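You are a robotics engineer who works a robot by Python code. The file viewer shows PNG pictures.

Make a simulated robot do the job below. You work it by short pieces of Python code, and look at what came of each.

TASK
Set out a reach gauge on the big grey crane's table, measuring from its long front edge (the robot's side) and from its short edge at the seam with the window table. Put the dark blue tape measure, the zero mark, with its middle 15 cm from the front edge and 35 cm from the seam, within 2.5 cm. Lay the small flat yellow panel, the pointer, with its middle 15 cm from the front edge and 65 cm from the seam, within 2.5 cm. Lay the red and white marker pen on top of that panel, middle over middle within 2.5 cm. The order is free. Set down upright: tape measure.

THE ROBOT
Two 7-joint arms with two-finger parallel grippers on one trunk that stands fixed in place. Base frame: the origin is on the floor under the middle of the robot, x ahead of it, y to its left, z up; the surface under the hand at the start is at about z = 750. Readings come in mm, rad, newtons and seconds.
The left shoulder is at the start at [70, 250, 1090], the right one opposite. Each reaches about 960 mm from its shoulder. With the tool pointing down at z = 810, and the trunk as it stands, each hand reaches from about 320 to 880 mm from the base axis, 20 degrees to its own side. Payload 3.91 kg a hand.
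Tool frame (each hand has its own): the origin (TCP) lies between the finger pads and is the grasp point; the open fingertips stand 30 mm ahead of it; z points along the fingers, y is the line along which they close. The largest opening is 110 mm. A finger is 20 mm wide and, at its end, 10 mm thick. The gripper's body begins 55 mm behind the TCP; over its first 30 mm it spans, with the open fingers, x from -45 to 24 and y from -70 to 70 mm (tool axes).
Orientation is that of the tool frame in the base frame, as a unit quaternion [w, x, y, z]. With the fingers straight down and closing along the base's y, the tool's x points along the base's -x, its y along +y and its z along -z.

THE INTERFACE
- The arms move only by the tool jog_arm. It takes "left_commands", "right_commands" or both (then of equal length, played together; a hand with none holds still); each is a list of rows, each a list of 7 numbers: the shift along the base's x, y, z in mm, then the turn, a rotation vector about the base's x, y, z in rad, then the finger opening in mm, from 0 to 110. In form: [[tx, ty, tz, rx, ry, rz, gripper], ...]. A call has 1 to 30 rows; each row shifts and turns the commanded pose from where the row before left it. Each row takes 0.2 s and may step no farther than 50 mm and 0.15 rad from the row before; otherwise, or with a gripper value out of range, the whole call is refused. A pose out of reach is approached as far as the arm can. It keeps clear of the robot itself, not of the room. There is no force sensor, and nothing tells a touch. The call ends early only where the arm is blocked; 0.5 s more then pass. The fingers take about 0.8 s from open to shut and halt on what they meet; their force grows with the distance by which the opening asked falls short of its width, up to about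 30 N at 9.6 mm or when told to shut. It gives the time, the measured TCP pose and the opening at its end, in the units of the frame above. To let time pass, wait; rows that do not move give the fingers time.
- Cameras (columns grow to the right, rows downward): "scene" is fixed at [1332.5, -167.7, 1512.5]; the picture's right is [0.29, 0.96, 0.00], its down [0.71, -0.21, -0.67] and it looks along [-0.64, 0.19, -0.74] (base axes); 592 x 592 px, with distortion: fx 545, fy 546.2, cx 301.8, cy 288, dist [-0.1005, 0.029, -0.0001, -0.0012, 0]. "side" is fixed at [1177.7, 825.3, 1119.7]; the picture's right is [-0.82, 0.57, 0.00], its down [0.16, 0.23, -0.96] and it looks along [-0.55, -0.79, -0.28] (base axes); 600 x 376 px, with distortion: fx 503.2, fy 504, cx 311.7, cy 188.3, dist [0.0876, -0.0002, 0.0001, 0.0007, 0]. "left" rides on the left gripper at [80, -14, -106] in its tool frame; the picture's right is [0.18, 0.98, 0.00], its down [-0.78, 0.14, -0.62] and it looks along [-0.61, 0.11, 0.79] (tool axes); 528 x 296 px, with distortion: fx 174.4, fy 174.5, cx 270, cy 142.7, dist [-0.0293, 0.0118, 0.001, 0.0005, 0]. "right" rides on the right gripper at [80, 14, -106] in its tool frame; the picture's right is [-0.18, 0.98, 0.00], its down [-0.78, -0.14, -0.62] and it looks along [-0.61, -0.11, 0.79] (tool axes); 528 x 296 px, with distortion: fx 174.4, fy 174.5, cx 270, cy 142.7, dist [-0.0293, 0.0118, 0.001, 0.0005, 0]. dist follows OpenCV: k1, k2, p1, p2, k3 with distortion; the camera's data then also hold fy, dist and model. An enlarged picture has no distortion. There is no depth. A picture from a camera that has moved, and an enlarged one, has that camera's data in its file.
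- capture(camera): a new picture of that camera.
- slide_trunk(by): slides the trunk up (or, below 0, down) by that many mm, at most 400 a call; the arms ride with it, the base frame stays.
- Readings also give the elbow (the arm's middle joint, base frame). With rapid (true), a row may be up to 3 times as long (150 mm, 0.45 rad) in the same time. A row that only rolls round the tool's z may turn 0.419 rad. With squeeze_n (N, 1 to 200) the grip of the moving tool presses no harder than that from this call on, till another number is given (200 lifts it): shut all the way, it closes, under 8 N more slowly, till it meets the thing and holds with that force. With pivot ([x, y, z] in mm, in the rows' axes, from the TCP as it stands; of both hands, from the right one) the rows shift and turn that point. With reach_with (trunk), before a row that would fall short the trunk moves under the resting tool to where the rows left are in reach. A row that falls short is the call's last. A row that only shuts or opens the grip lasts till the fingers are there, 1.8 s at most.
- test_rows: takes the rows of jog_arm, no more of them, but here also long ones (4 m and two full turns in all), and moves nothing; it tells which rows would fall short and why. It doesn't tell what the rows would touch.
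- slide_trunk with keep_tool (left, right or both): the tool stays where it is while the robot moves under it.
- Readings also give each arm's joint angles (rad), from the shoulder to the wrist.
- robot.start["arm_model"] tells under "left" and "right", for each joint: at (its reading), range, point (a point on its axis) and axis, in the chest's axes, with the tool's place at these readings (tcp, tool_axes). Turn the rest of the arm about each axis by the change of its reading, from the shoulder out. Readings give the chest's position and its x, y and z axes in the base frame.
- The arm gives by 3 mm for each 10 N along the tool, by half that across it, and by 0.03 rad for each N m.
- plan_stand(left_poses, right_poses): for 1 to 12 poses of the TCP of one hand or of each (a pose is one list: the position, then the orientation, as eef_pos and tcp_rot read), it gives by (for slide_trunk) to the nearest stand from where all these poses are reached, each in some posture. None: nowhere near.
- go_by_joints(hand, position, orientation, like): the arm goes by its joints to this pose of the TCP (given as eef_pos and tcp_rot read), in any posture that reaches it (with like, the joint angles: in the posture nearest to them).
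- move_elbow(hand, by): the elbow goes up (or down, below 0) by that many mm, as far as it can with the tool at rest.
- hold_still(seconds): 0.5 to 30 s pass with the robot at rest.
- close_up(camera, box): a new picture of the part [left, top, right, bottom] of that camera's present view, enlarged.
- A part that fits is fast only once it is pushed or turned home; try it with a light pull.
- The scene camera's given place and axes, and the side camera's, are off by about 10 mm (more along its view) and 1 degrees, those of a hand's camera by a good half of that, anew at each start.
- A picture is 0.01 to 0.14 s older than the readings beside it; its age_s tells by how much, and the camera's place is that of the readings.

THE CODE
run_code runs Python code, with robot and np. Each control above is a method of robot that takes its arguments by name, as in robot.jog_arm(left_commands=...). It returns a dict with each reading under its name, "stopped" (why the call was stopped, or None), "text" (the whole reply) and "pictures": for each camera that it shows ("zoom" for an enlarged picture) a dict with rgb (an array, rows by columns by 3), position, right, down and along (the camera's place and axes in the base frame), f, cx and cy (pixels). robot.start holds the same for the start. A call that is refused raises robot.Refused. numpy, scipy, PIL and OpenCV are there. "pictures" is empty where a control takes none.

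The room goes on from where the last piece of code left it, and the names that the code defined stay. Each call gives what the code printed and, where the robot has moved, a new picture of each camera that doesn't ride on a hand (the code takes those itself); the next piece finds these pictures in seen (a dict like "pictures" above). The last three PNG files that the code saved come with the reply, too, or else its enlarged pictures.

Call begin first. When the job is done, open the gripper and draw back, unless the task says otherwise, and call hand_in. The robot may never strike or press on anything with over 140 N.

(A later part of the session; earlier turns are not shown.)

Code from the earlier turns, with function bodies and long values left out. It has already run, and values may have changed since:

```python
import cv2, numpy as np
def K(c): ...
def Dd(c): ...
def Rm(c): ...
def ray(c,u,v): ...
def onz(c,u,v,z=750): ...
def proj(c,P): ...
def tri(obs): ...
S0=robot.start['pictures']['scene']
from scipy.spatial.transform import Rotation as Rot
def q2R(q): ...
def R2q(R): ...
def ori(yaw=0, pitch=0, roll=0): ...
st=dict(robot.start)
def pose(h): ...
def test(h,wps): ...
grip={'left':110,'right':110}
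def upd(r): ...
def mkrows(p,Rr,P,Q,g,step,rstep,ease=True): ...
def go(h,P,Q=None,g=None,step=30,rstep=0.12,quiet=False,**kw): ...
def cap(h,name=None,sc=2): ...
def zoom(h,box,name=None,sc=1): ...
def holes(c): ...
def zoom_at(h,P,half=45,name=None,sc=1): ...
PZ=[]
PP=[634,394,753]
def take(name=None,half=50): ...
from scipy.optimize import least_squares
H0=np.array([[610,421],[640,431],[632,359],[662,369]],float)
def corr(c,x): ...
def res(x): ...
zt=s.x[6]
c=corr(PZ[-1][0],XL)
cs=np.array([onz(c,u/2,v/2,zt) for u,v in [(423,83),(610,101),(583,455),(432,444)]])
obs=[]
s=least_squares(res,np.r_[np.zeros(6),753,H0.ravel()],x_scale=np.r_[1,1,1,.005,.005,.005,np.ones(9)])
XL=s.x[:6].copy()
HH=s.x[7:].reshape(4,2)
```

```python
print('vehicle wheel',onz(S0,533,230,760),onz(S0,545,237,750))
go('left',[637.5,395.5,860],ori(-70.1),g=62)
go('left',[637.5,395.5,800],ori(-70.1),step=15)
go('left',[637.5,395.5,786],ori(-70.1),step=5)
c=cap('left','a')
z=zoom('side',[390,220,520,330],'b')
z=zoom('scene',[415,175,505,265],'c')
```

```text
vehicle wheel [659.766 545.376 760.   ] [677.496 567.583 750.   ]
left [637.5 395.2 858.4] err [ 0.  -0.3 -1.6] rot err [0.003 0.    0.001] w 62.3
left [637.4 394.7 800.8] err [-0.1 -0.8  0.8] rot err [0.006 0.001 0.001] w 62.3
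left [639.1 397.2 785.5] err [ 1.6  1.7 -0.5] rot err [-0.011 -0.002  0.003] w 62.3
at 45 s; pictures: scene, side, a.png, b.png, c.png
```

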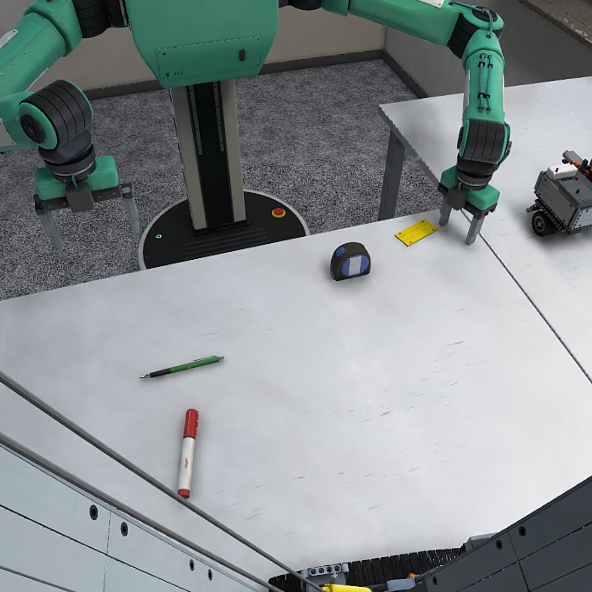

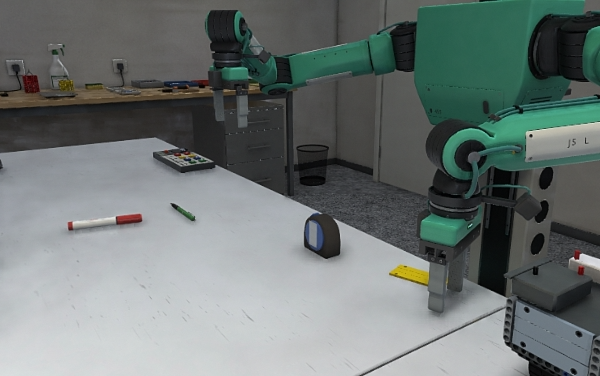

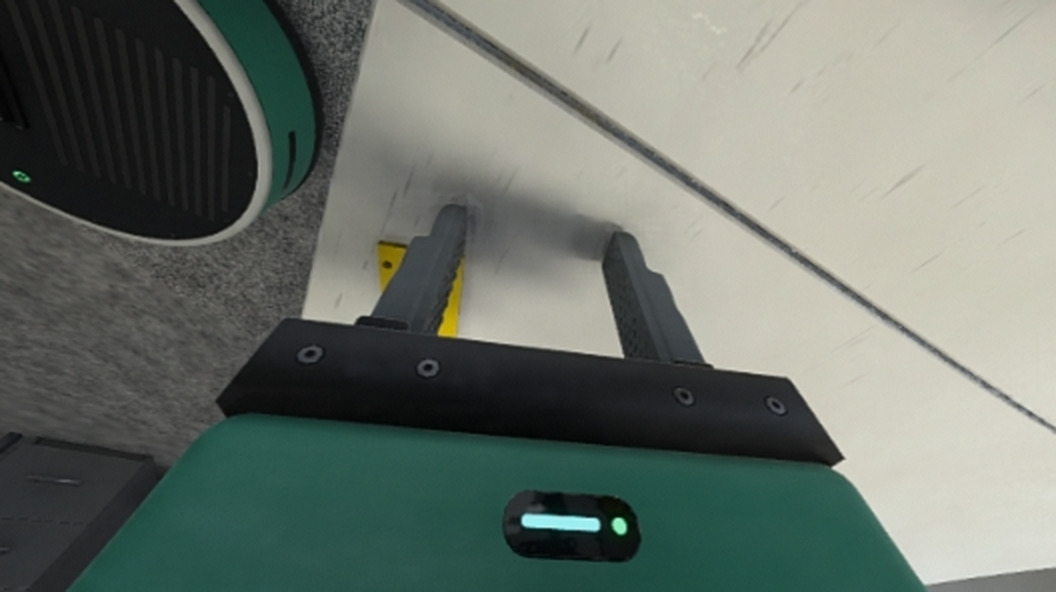

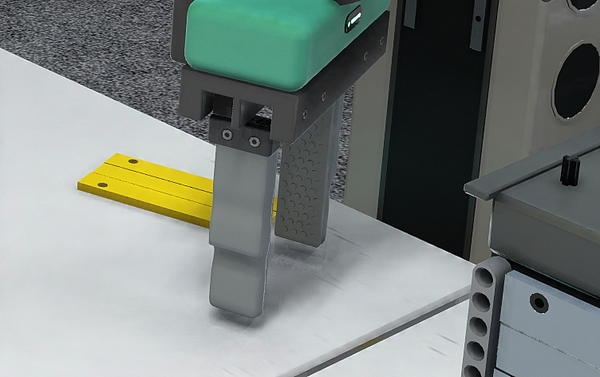

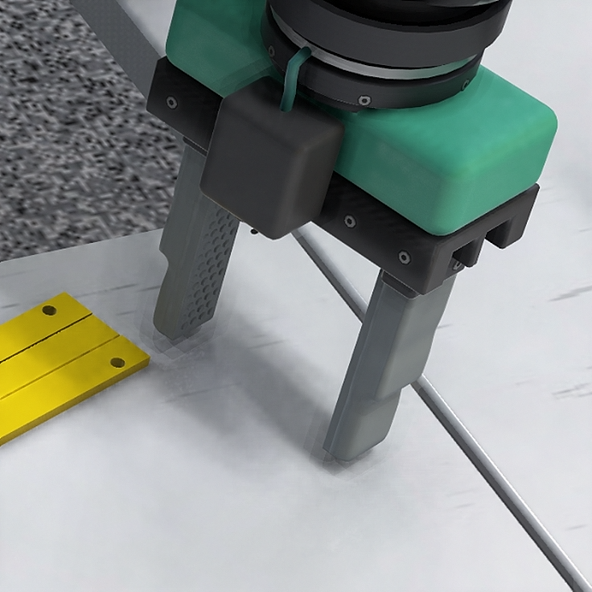

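```python
go('left',[638,396,860],ori(-70.1),step=15)
s1=cap('scene')
print('panel (scene)',onz(s1,416,233,753)-onz(S0,454.5,234.5,753))
Pn=np.array([637.5,395.5,753])+onz(s1,416,233,753)-onz(S0,454.5,234.5,753)
go('left',[Pn[0],Pn[1]+10,870],ori(-70.1))
def panel_meas(h,P,X,name=None,half=50,zt=753.3):
    c,z=zoom_at(h,P,half,name,2); hs,hull=holes(z); zc=corr(z,X)
    pts=np.array([onz(zc,u,v,zt)[:2] for u,v in hs])
    hp=np.array([onz(zc,u,v,zt)[:2] for u,v in hull],np.float32)
    rect=cv2.minAreaRect(hp)
    m=pts.mean(0);U,Sg,Vt=np.linalg.svd(pts-m); a=np.degrees(np.arctan2(Vt[0,1],Vt[0,0]))%180
    print('holes mean',m,'angle',a,'sv',Sg,'rect',np.round(rect[0],1),np.round(rect[1],1),round(rect[2],1))
    return m,a,z,hs
m,a,_,_=panel_meas('left',Pn,XL,'a')
robot.hold_still(seconds=3)
m,a,_,_=panel_meas('left',Pn,XL)
cap('left','b');
```

```text
left [636.6 395.6 860.8] err [-1.4 -0.4  0.8] rot err [0.    0.    0.005] w 62.3
panel (scene) [-27.18  -76.188   0.   ]
left [611.  330.9 870.2] err [0.68  1.588 0.2  ] rot err [ 0.002  0.006 -0.005] w 62.3
holes mean [608.822 320.721] angle 108.31030913484697 sv [65.401 31.497] rect [608.7 320.8] [39.9 87.8] 18.4
holes mean [608.938 320.656] angle 108.28744597862664 sv [65.368 31.527] rect [608.8 320.7] [39.9 87.7] 18.3
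at 52 s; pictures: scene, side, a.png, b.png
```

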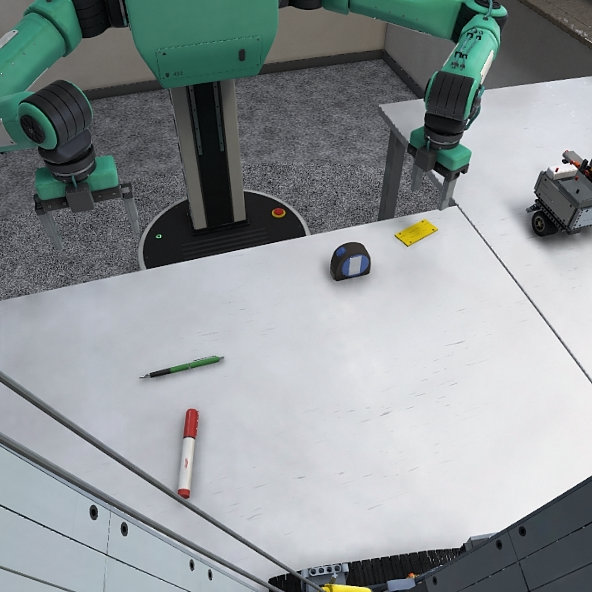

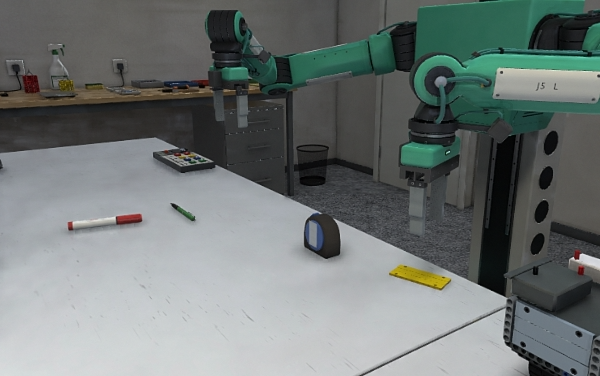

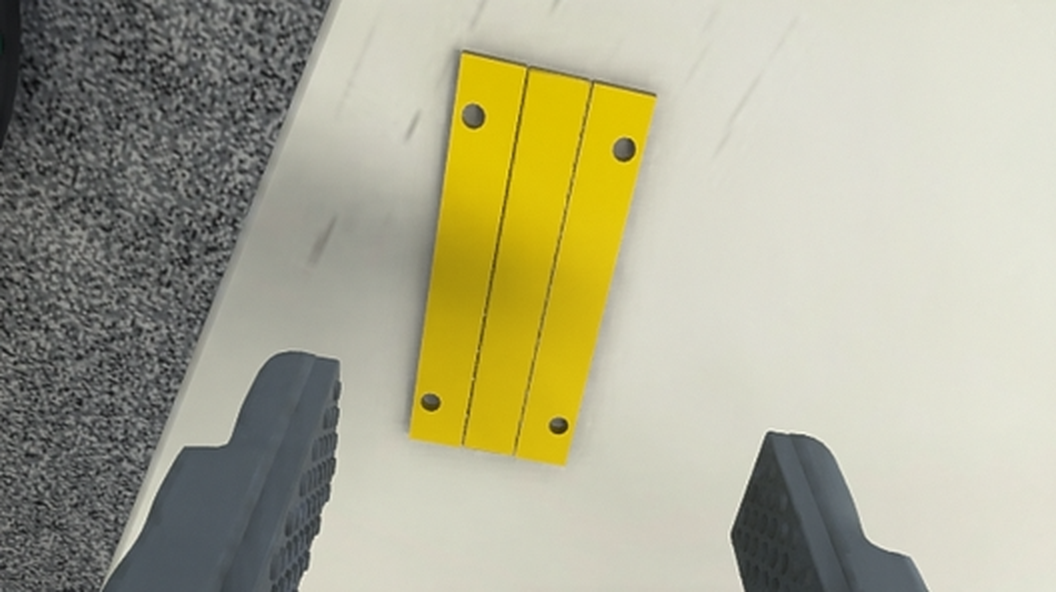

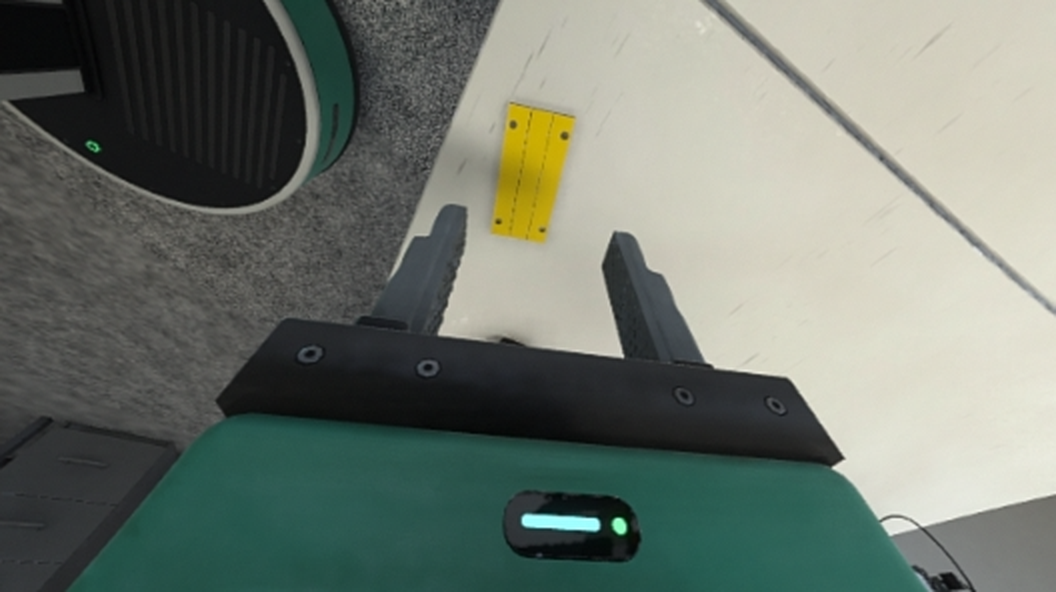

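```python
Q=ori(a-180)
go('left',[m[0],m[1],830],Q,step=15)
go('left',[m[0],m[1],790],Q,step=8)
def rel(h,d,rv=(0,0,0),g=None,n=1,**kw):
    if g is not None: grip[h]=g
    r=upd(robot.jog_arm(**{h+'_commands':[list(map(float,np.r_[np.array(d)/n,np.array(rv)/n,grip[h]]))]*n},**kw))
    p,Rr=pose(h); print(h,p,'tool z',Rr[:,2],'w',st[h+'_width'],r['stopped']); return r
rel('left',[0,0,0]);rel('left',[0,0,-3]);rel('left',[0,0,-2]);
c=cap('left','a')
z=zoom('side',[360,210,490,310],'b')
```

```text
left [608.5 319.7 830.5] err [-0.438 -0.956  0.5  ] rot err [-0.001 -0.002 -0.001] w 62.3
left [609.1 321.2 790.2] err [0.162 0.544 0.2  ] rot err [-0.001 -0.002 -0.001] w 62.3
left [609.2 321.1 790.1] tool z [ 0.002 -0.001 -1.   ] w 62.3 None
left [609.8 320.6 785.5] tool z [ 0.002 -0.001 -1.   ] w 62.3 None
left [608.5 319.5 784.7] tool z [ 0.002 -0.001 -1.   ] w 62.3 None
at 57 s; pictures: scene, side, a.png, b.png
```

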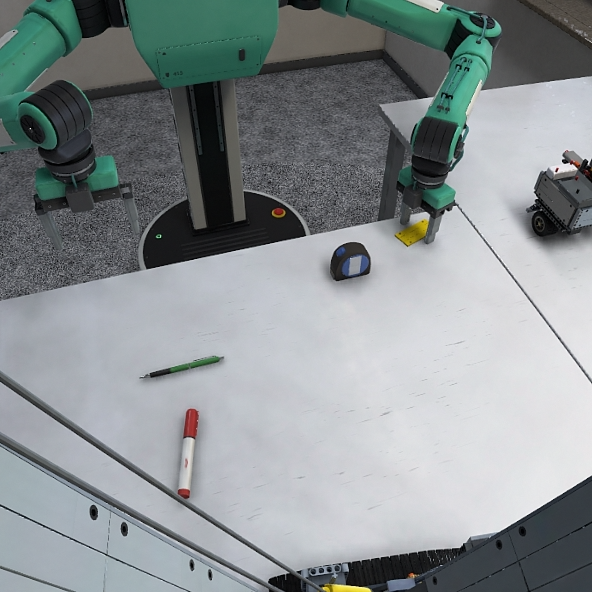

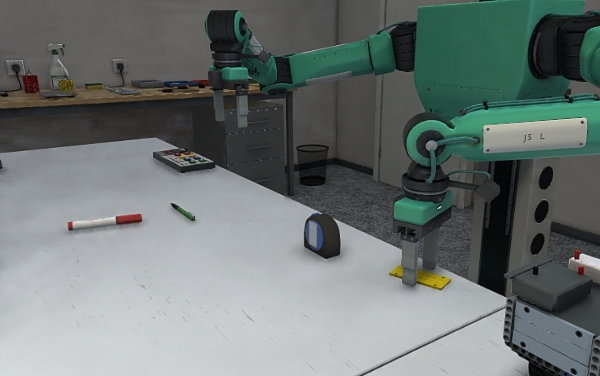

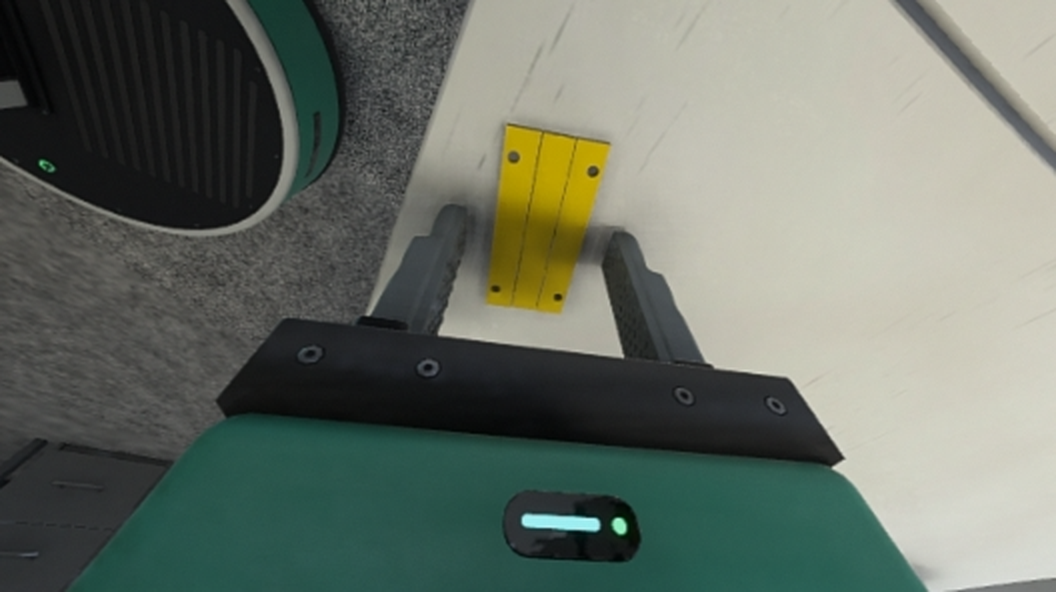

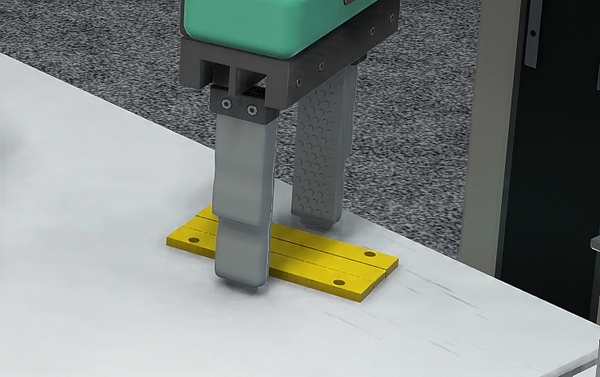

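```python
for d in (-1.5,-1.5,-1,-1):
    rel('left',[0,0,d])
z=zoom('side',[385,250,455,294],'b')
```

```text
left [610.1 320.2 782.5] tool z [ 0.002 -0.001 -1.   ] w 62.3 None
left [609.1 319.  779.8] tool z [ 0.002 -0.001 -1.   ] w 62.3 None
left [609.6 321.2 780.1] tool z [ 0.002 -0.001 -1.   ] w 62.3 None
left [609.6 321.2 780.1] tool z [ 0.002 -0.001 -1.   ] w 62.4 None
at 59 s; pictures: scene, side, b.png
```

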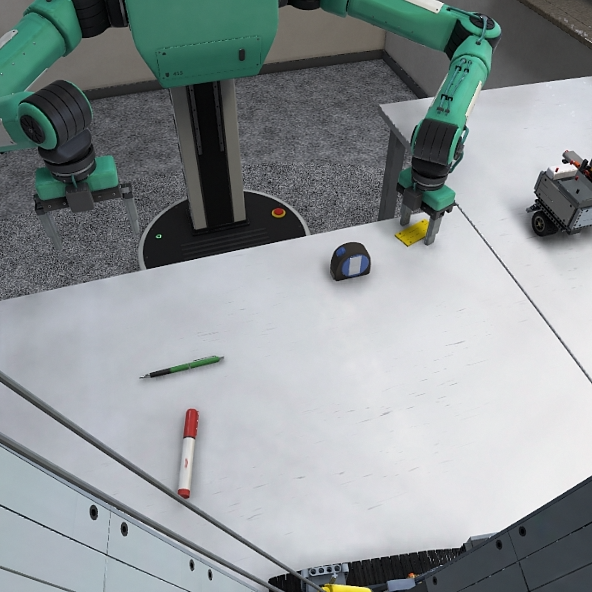

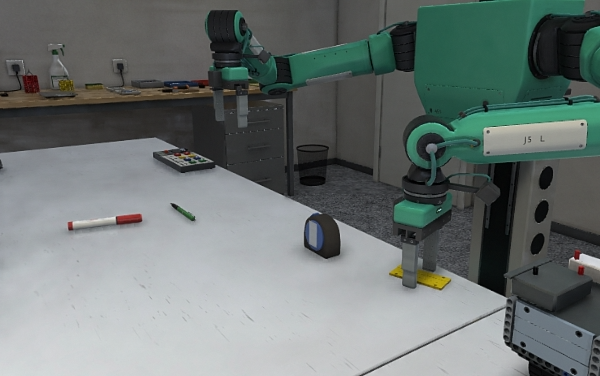

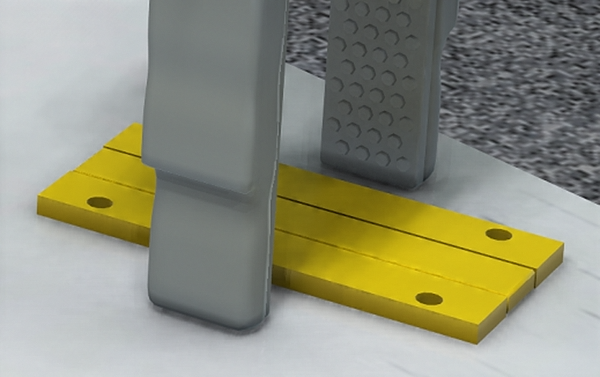

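```python
rel('left',[0,0,0.5],g=48,n=2)
rel('left',[0,0,0],g=0,squeeze_n=15)
rel('left',[0,0,0],n=3)
z=zoom('side',[385,250,455,294],'a')
rel('left',[0,0,20],n=5)
z=zoom('side',[375,235,465,291],'b')
c=cap('left','c')
```

```text
left [609.2 320.8 780. ] tool z [ 0.002 -0.001 -1.   ] w 48.0 None
left [609.6 321.  780. ] tool z [ 0.  0. -1.] w 39.1 None
left [609.6 321.  780. ] tool z [ 0.  0. -1.] w 39.1 None
left [608.3 318.9 798.7] tool z [-0.001 -0.002 -1.   ] w 39.1 None
at 62 s; pictures: scene, side, a.png, b.png, c.png
```

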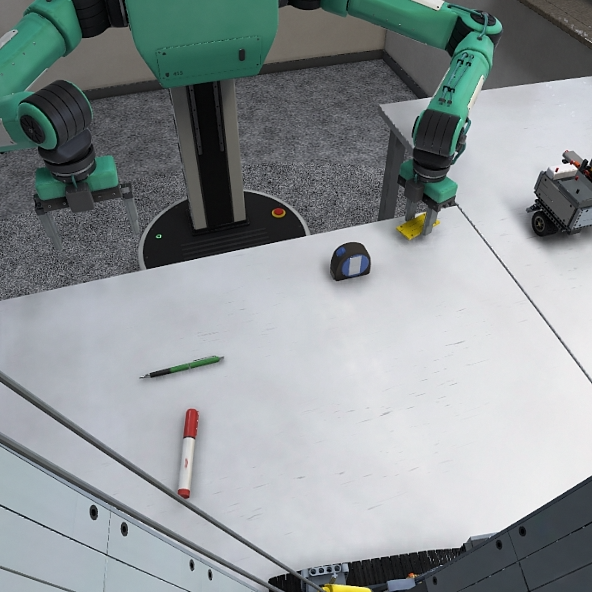

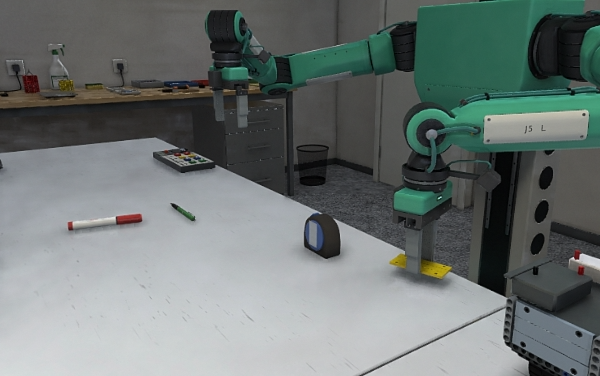

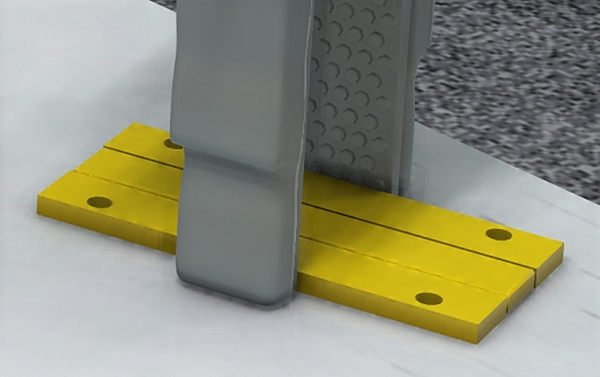

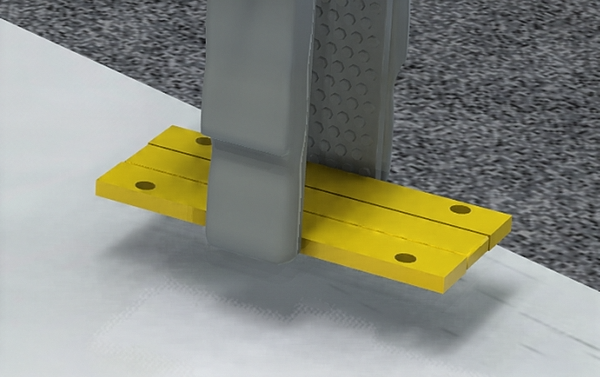

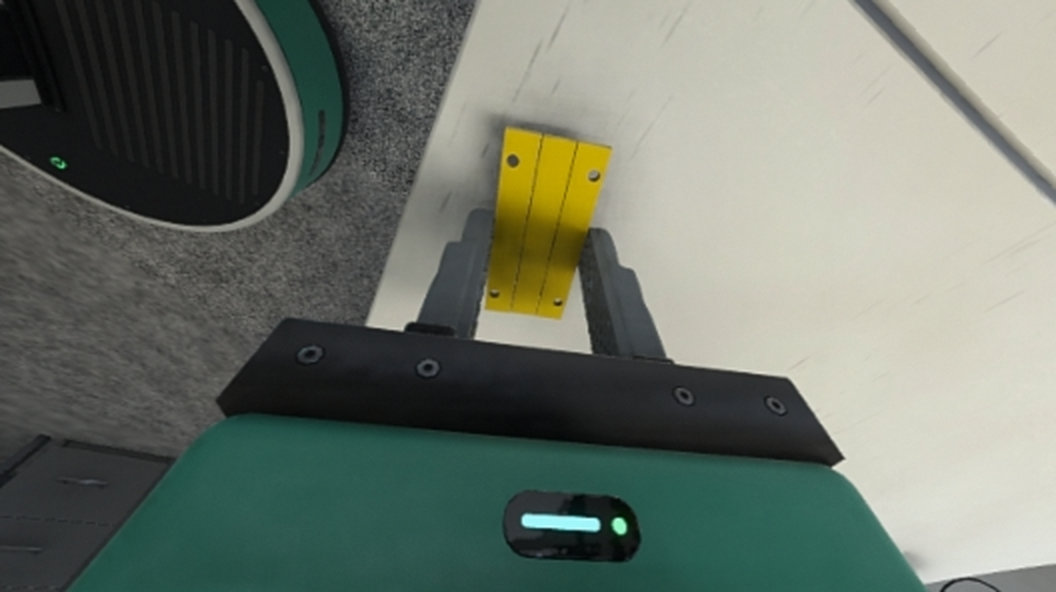

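```python
go('left',[620,320,900],step=15)
go('right',[600,-420,950],ori(0))
print(robot.plan_stand(left_poses=[[700,-206,780]+list(map(float,R2q(ori(-90))))])['text'])
for y in (-60,-100,-140,-180):
    print(y,test('left',[([680,100,900],ori(-90)),([690,y,860],ori(-90)),([690,y,780],ori(-90))]))
for y in (-60,-100):
  for yaw in (90,-90):
    print(y,yaw,test('right',[([680,y,900],ori(yaw)),([690,y,780],ori(yaw)),([700,-206,780],ori(yaw))]))
```

```text
left [620.7 321.8 900.9] err [0.7 1.8 0.9] rot err [0. 0. 0.] w 39.1
right [ 598.5 -418.9  950.3] err [-1.5  1.1  0.3] rot err [0. 0. 0.] w 110.4
by: None
-60 every row is in reach
-100 every row is in reach
-140 every row is in reach
-180 every row is in reach
-60 90 right hand would fall short: row 1, 2, 3 (row 1: joint 7 at its end (1 is at the shoulder); short by 209.0 mm and 0.873 rad; another posture of the arm reaches the last pose; with reach_with the robot looks for a place from which the rows are in reach)
-60 -90 every row is in reach
-100 90 right hand would fall short: row 1, 2, 3 (row 1: joint 7 at its end (1 is at the shoulder); short by 196.0 mm and 0.925 rad; another posture of the arm reaches the last pose; with reach_with the robot looks for a place from which the rows are in reach)
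-100 -90 every row is in reach
at 68 s; pictures: scene, side
```

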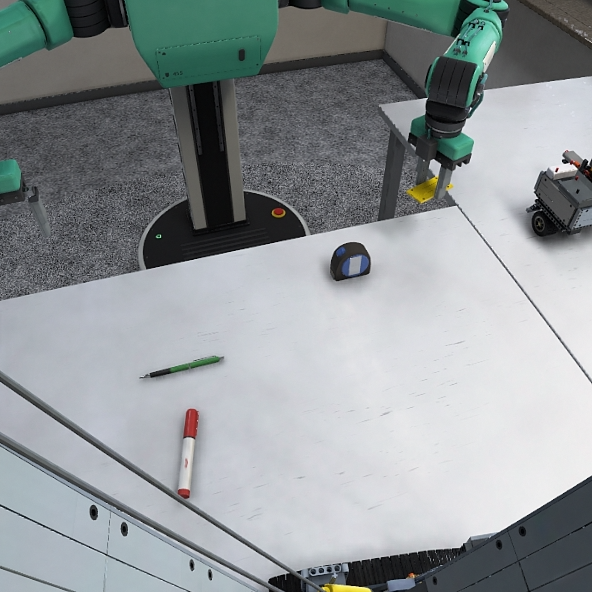

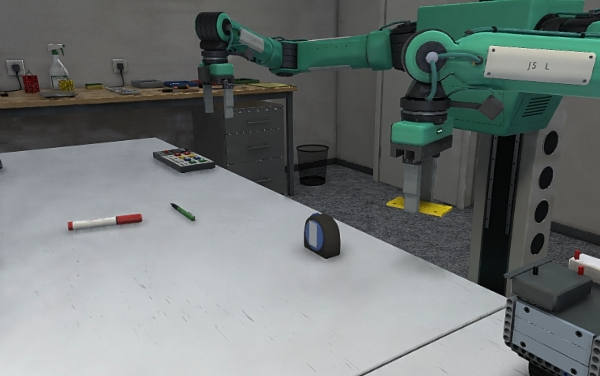

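```python
go('left',[690,100,900],ori(-90),step=25)
go('left',[700,-105,880],ori(-90),step=25)
go('left',[700,-105,800],ori(-90),step=12)
go('left',[700,-105,786],ori(-90),step=4)
c=cap('left','a')
s=cap('side'); u,v=proj(s,[700,-105,760])[0]; z=zoom('side',[u-50,v-36,u+50,v+27],'b')
```

```text
left [689.3  99.6 900.6] err [-0.7 -0.4  0.6] rot err [ 0.001 -0.007  0.006] w 39.1
left [ 701.  -105.6  878.9] err [ 1.  -0.6 -1.1] rot err [-0.003 -0.    -0.003] w 39.1
left [ 699.8 -104.   799.7] err [-0.2  1.  -0.3] rot err [-0.003 -0.    -0.003] w 39.1
left [ 699.2 -104.6  785.3] err [-0.8  0.4 -0.7] rot err [ 0.007 -0.001 -0.004] w 39.1
at 78 s; pictures: scene, side, a.png, b.png
```

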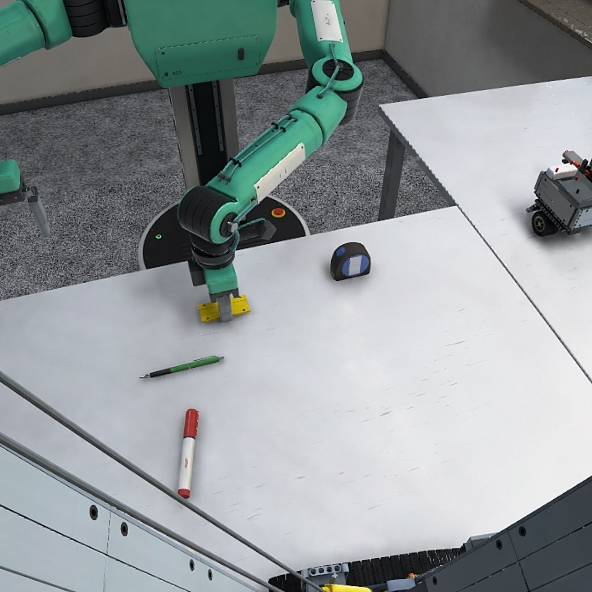

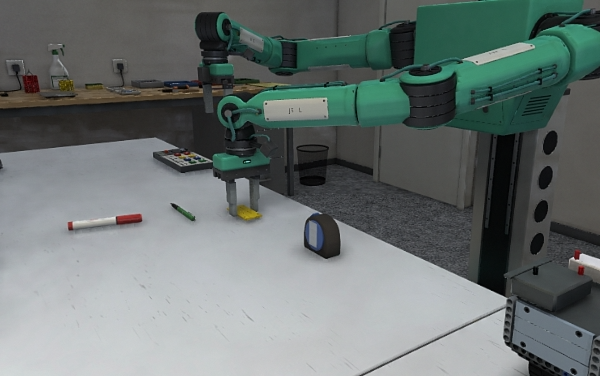

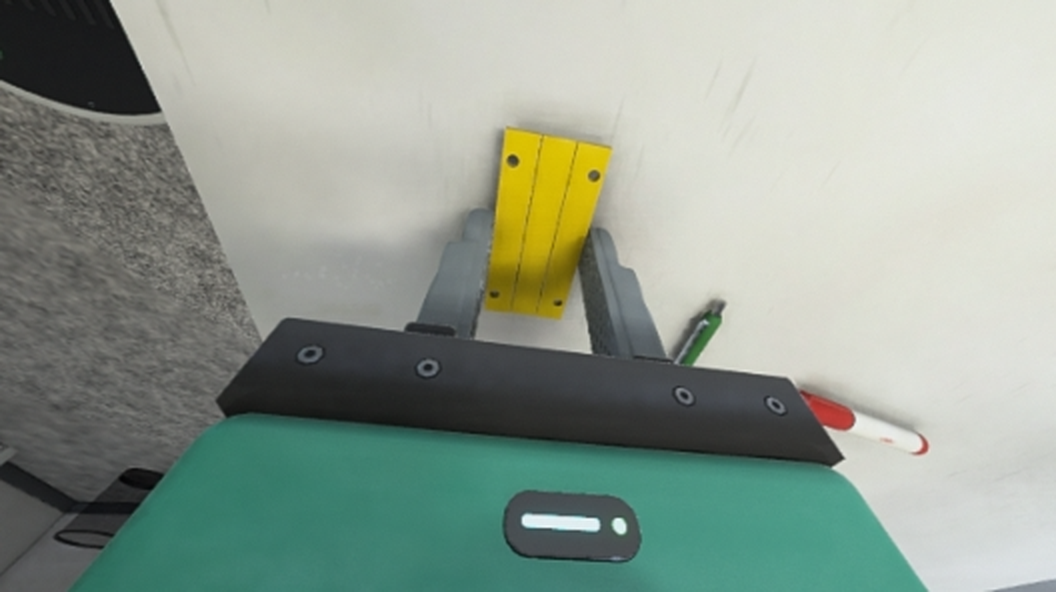

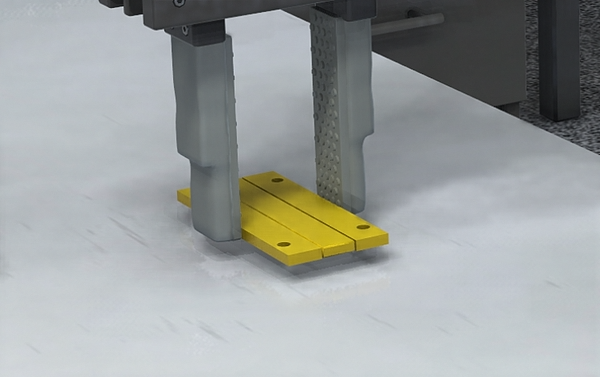

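```python
rel('left',[0,0,-5.3],n=4)
rel('left',[0,0,0],g=46);rel('left',[0,0,0],g=62,n=2)
go('left',[700,-105,870],ori(-90),step=15)
m1,a1,_,_=panel_meas('left',[700,-105,753],XL)
go('left',[690,-60,930],ori(-90),g=110)
cF=cap('left','a')
go('left',[655,160,930],ori(-90))
cT1=cap('left','b')
go('left',[655,160,930],ori(0))
cT2=cap('left','c')
```

```text
left [ 698.6 -105.4  781.8] tool z [-0.001  0.007 -1.   ] w 39.1 None
left [ 699.7 -104.9  780.9] tool z [-0.001  0.007 -1.   ] w 48.2 None
left [ 699.7 -105.2  780.6] tool z [-0.003  0.008 -1.   ] w 62.1 None
left [ 700.1 -106.1  869.9] err [ 0.1 -1.1 -0.1] rot err [-0.004  0.001  0.006] w 62.1
holes mean [ 698.429 -105.124] angle 89.54422979247781 sv [65.929 31.763] rect [ 698.3 -105. ] [88.3 40.1] 89.5
left [687.4 -59.5 928.6] err [-2.6  0.5 -1.4] rot err [ 0.     0.    -0.008] w 110.0
left [656.7 160.6 931.4] err [1.7 0.6 1.4] rot err [-0.001 -0.004 -0.   ] w 110.0
left [654.  160.1 930.1] err [-1.   0.1  0.1] rot err [0.    0.    0.004] w 110.0
at 91 s; pictures: scene, side, a.png, b.png, c.png
```

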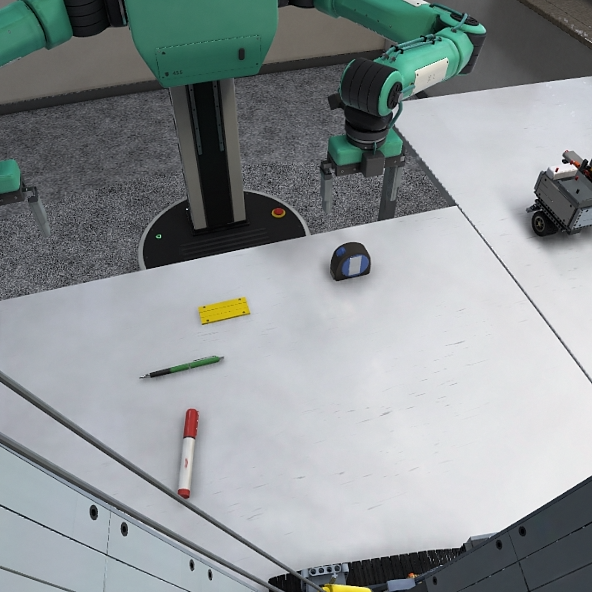

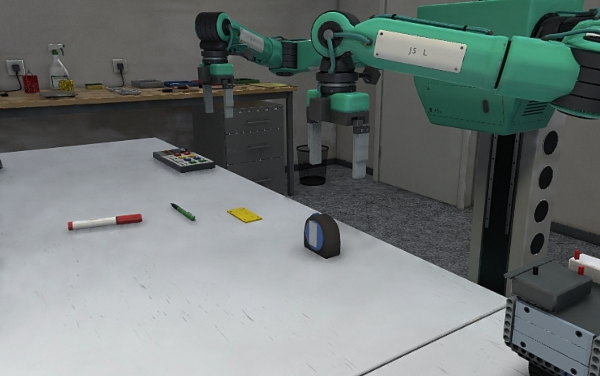

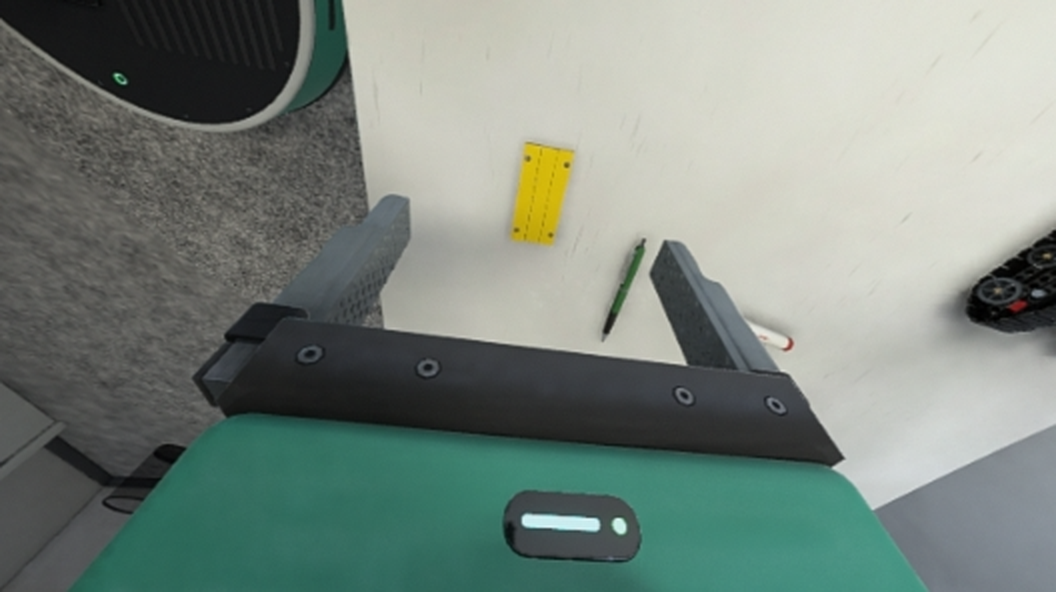

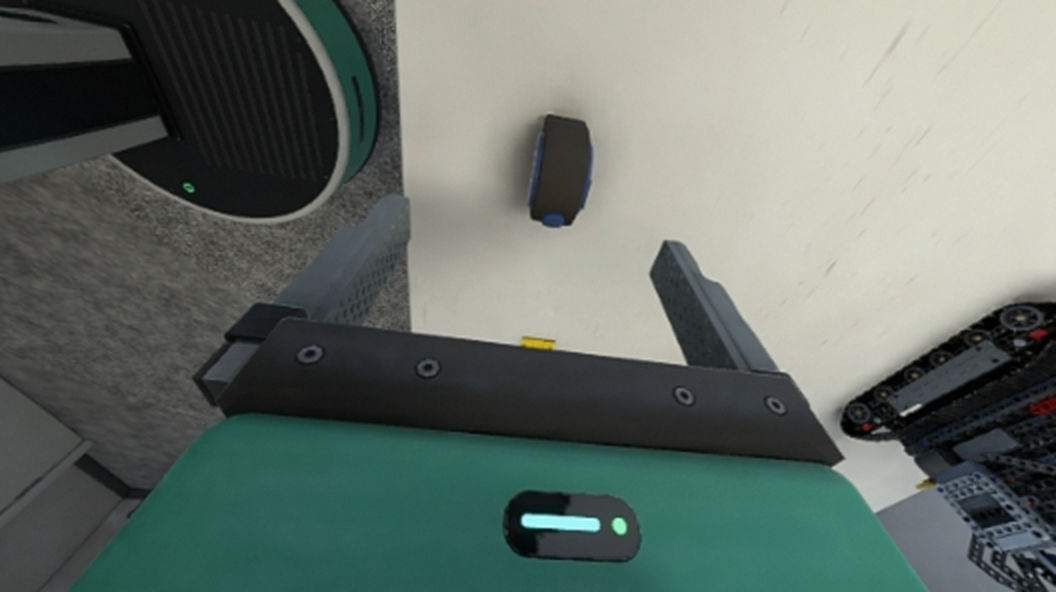

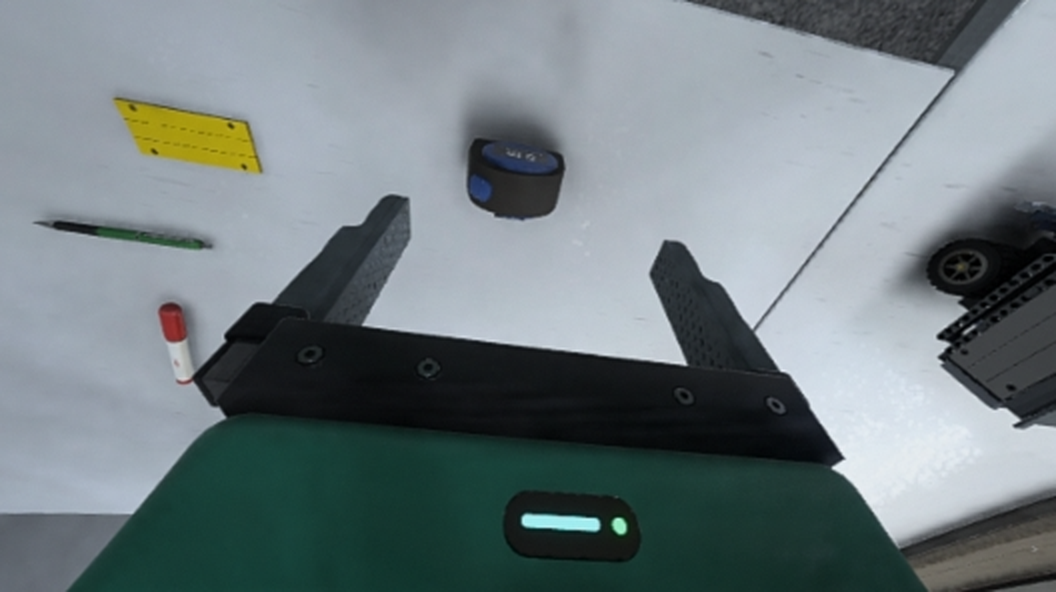

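```python
c=corr(cF,XL); print('front',[onz(c,u/2,v/2) for u,v in [(343,0),(368,205),(384,325)]])
c=corr(cT1,XL); print('front',[onz(c,u/2,v/2) for u,v in [(396,0),(404,190),(411,328)]])
c=corr(cT2,XL); print('front',[onz(c,u/2,v/2) for u,v in [(690,1),(953,69)]],'seam',[onz(c,u/2,v/2) for u,v in [(850,205),(754,329)]])
print('panel',onz(c,191/2,137/2,753),'green',onz(c,34/2,222/2,755),onz(c,213/2,246/2,755))
_,zT2=zoom_at('left',[660,160,785],35,'a',2)
go('left',[660,160,900],ori(-90))
_,zT1=zoom_at('left',[660,160,785],50,'b',2)
zS=zoom('scene',[320,232,380,292],'c')
```

```text
front [array([551.481,   6.379, 750.   ]), array([ 550.582, -136.365,  750.   ]), array([ 550.426, -284.885,  750.   ])]
front [array([552.886, 229.222, 750.   ]), array([552.116,  99.229, 750.   ]), array([551.535, -69.824, 750.   ])]
front [array([550.937, 240.722, 750.   ]), array([551.482, 443.089, 750.   ])] seam [array([656.782, 447.44 , 750.   ]), array([816.54, 448.62, 750.  ])]
panel [ 696.629 -102.722  753.   ] green [ 797.591 -261.256  755.   ] [ 797.845 -121.721  755.   ]
left [660.9 161.1 900.1] err [0.9 1.1 0.1] rot err [ 0.004  0.001 -0.004] w 110.0
at 95 s; pictures: scene, side, a.png, b.png, c.png
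```

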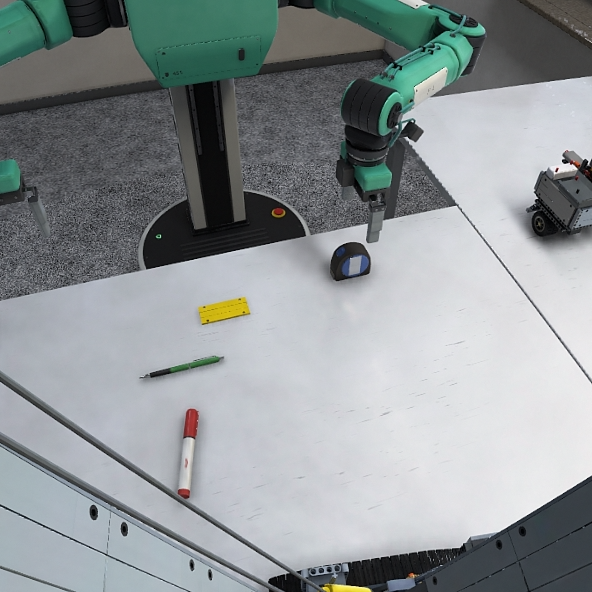

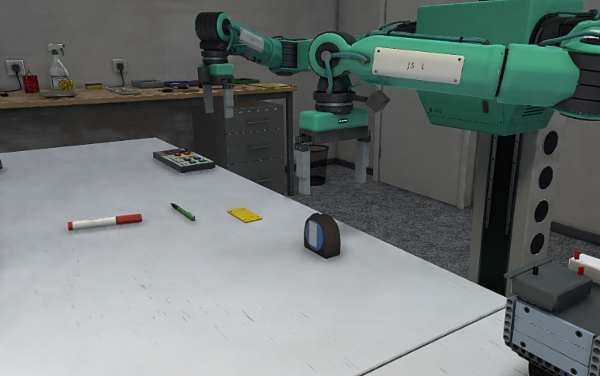

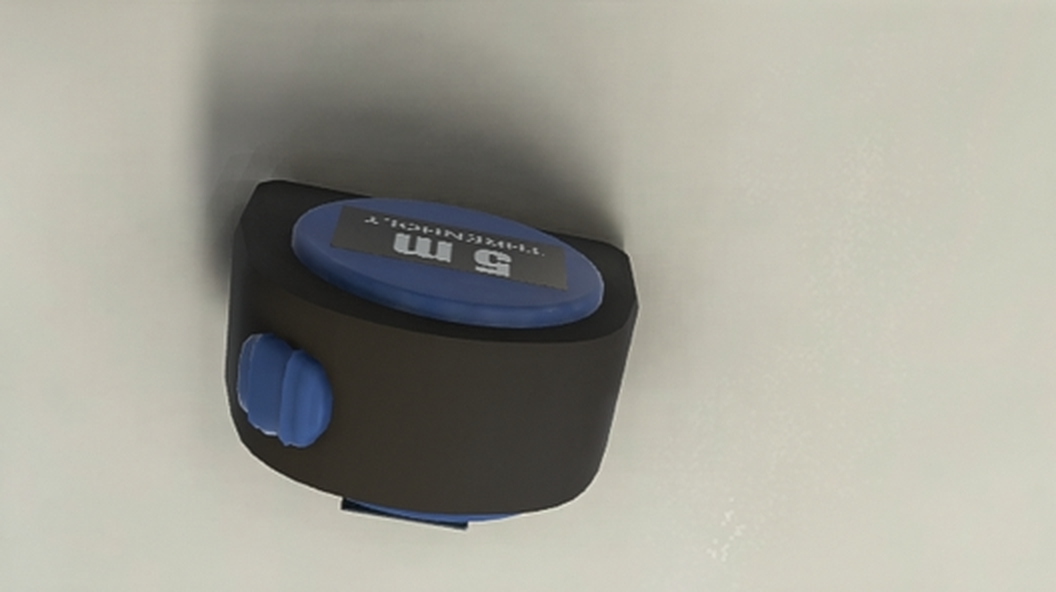

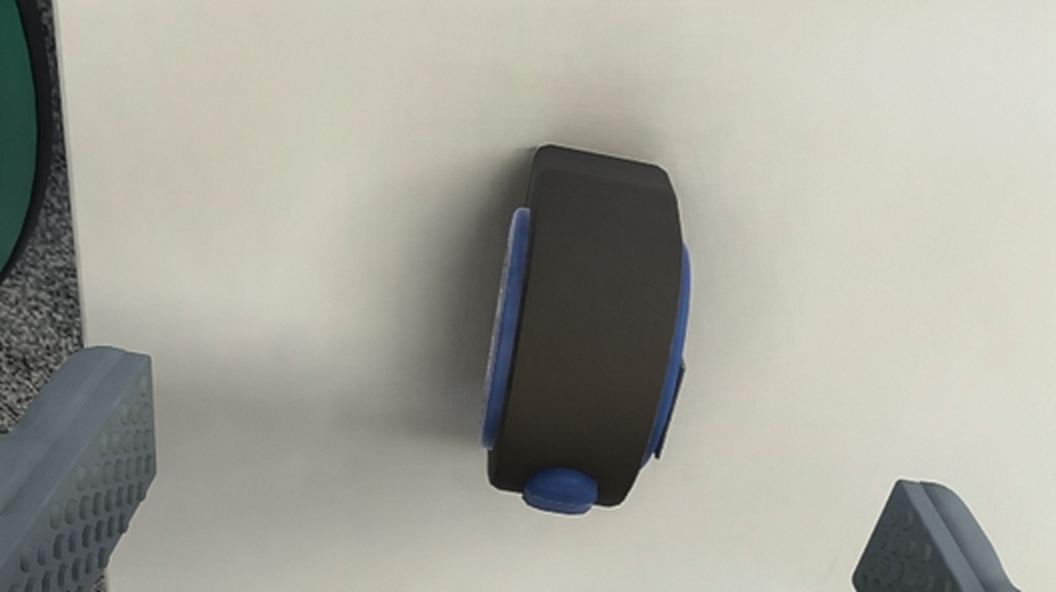

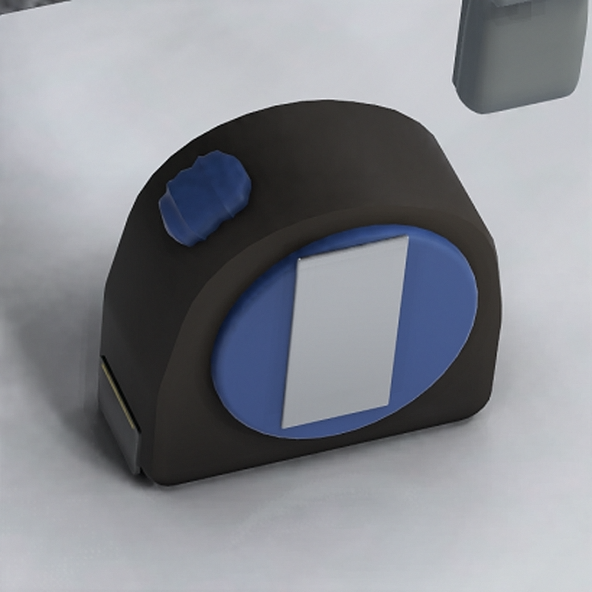

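```python
c2=corr(zT2,XL);c1=corr(zT1,XL)
A=onz(c2,268/2,181/2,752);B=onz(c2,622/2,246/2,752);print(A,B,np.degrees(np.arctan2(*(B-A)[[1,0]])))
print('rear bottom',onz(c1,540/2,145/2,753),onz(c1,664/2,167/2,753))
print('clip top',tri([(c2,342/2,508/2),(c1,661/2,458/2)]),tri([(c2,466/2,529/2),(c1,685/2,366/2)]))
print('button',tri([(c2,285/2,390/2),(c1,560/2,490/2)]))
for zz in (785,): print('disc',onz(c2,292/2,240/2,zz),onz(c2,604/2,290/2,zz),onz(c1,520/2,209/2,zz),onz(c1,488/2,448/2,zz),onz(c1,686/2,245/2,zz))
print('top',onz(c2,420/2,330/2,818),onz(c2,400/2,508/2,818))
```

```text
[660.129 113.442 752.   ] [659.906 180.443 752.   ] 90.191092665537
rear bottom [660.138 182.267 753.   ] [689.668 182.71  753.   ]
clip top (array([695.202, 135.644, 806.993]), [array([ 0.2, -0.3]), array([0.2, 0.2])]) (array([694.902, 157.358, 807.185]), [array([ 0.9, -1.3]), array([1., 1.])])
button (array([674.746, 124.646, 808.859]), [array([ 0.7, -1. ]), array([0.7, 0.7])])
disc [659.154 121.524 785.   ] [657.999 174.66  785.   ] [656.357 176.431 785.   ] [658.404 119.64  785.   ] [692.689 175.376 785.   ]
top [658.146 144.42  818.   ] [687.969 145.243 818.   ]
at 95 s; pictures: none, as the robot has not moved
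```

```python
go('left',[675.5,147,880],ori(-90),g=75)
go('left',[675.5,147,830],ori(-90),step=12)
c=cap('left','a')
s=cap('scene'); print('tape pixel darkness',s['rgb'][252,352],s['rgb'][272,336])
```

```text
left [675.8 147.1 879. ] err [ 0.3  0.1 -1. ] rot err [-0.001  0.001  0.004] w 84.9
left [675.2 146.5 831.2] err [-0.3 -0.5  1.2] rot err [0.001 0.004 0.004] w 75.0
tape pixel darkness [30 29 28] [36 35 35]
at 98 s; pictures: scene, side, a.png
```

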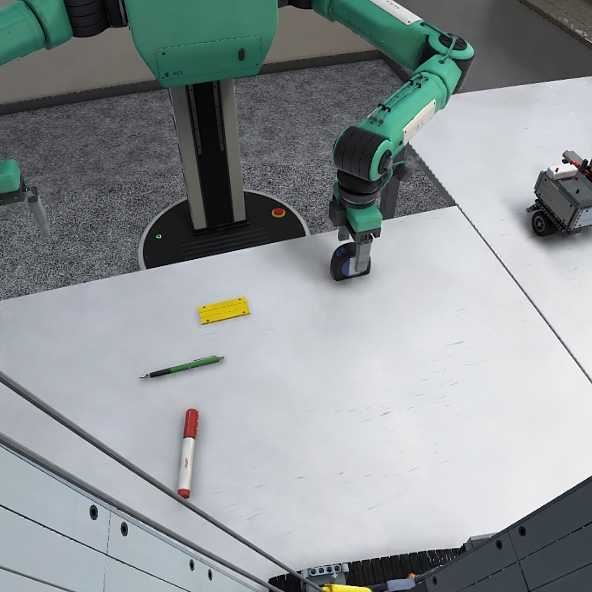

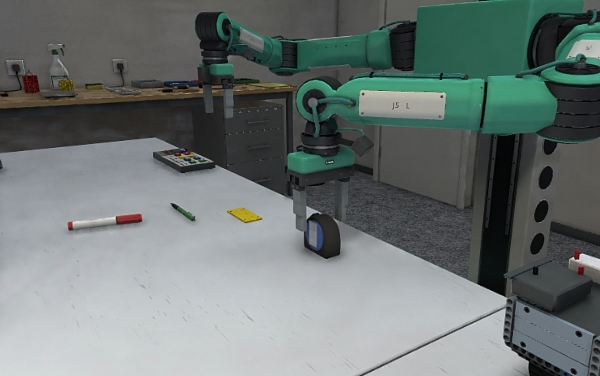

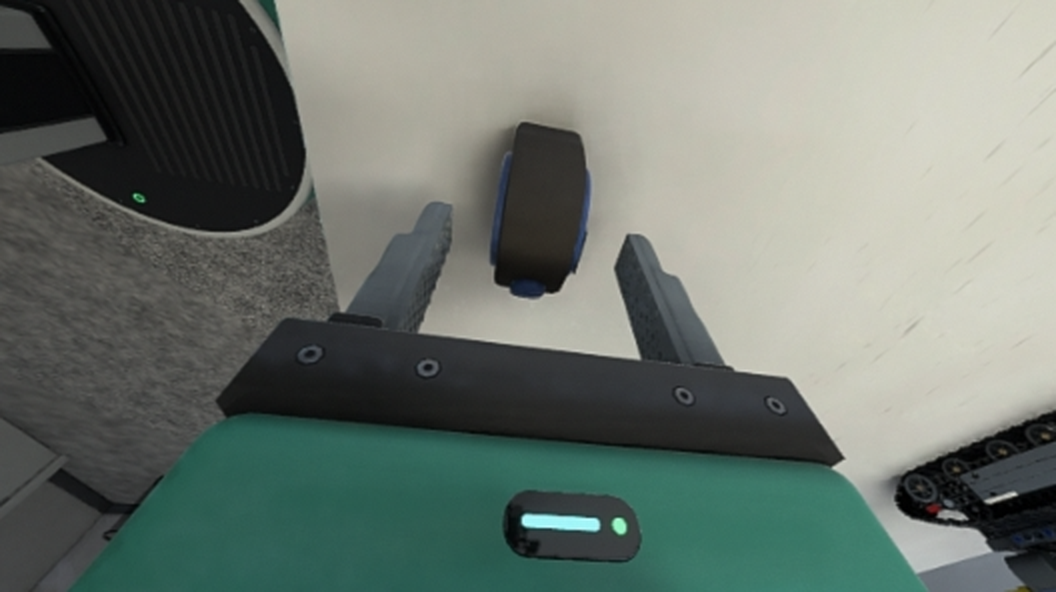

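```python
go('left',[675.5,147,793],ori(-90),step=10)
rel('left',[0,0,0],g=50,n=2)
rel('left',[0,0,0],g=0,squeeze_n=22)
rel('left',[0,0,0],n=2)
pg=pose('left')[0]
rel('left',[0,0,25],n=5)
c=cap('left','a')
z=zoom('side',[265,180,375,270],'b')
```

```text
left [675.6 147.3 792.7] err [ 0.1  0.3 -0.3] rot err [ 0.    -0.003 -0.008] w 75.0
left [676.1 147.4 792.3] tool z [ 0.001 -0.001 -1.   ] w 49.7 None
left [676.2 147.5 792.6] tool z [ 0.006 -0.003 -1.   ] w 31.8 None
left [676.2 147.5 792.6] tool z [ 0.006 -0.003 -1.   ] w 31.8 None
left [675.4 145.  818.2] tool z [ 0.006 -0.003 -1.   ] w 31.8 None
at 105 s; pictures: scene, side, a.png, b.png
```

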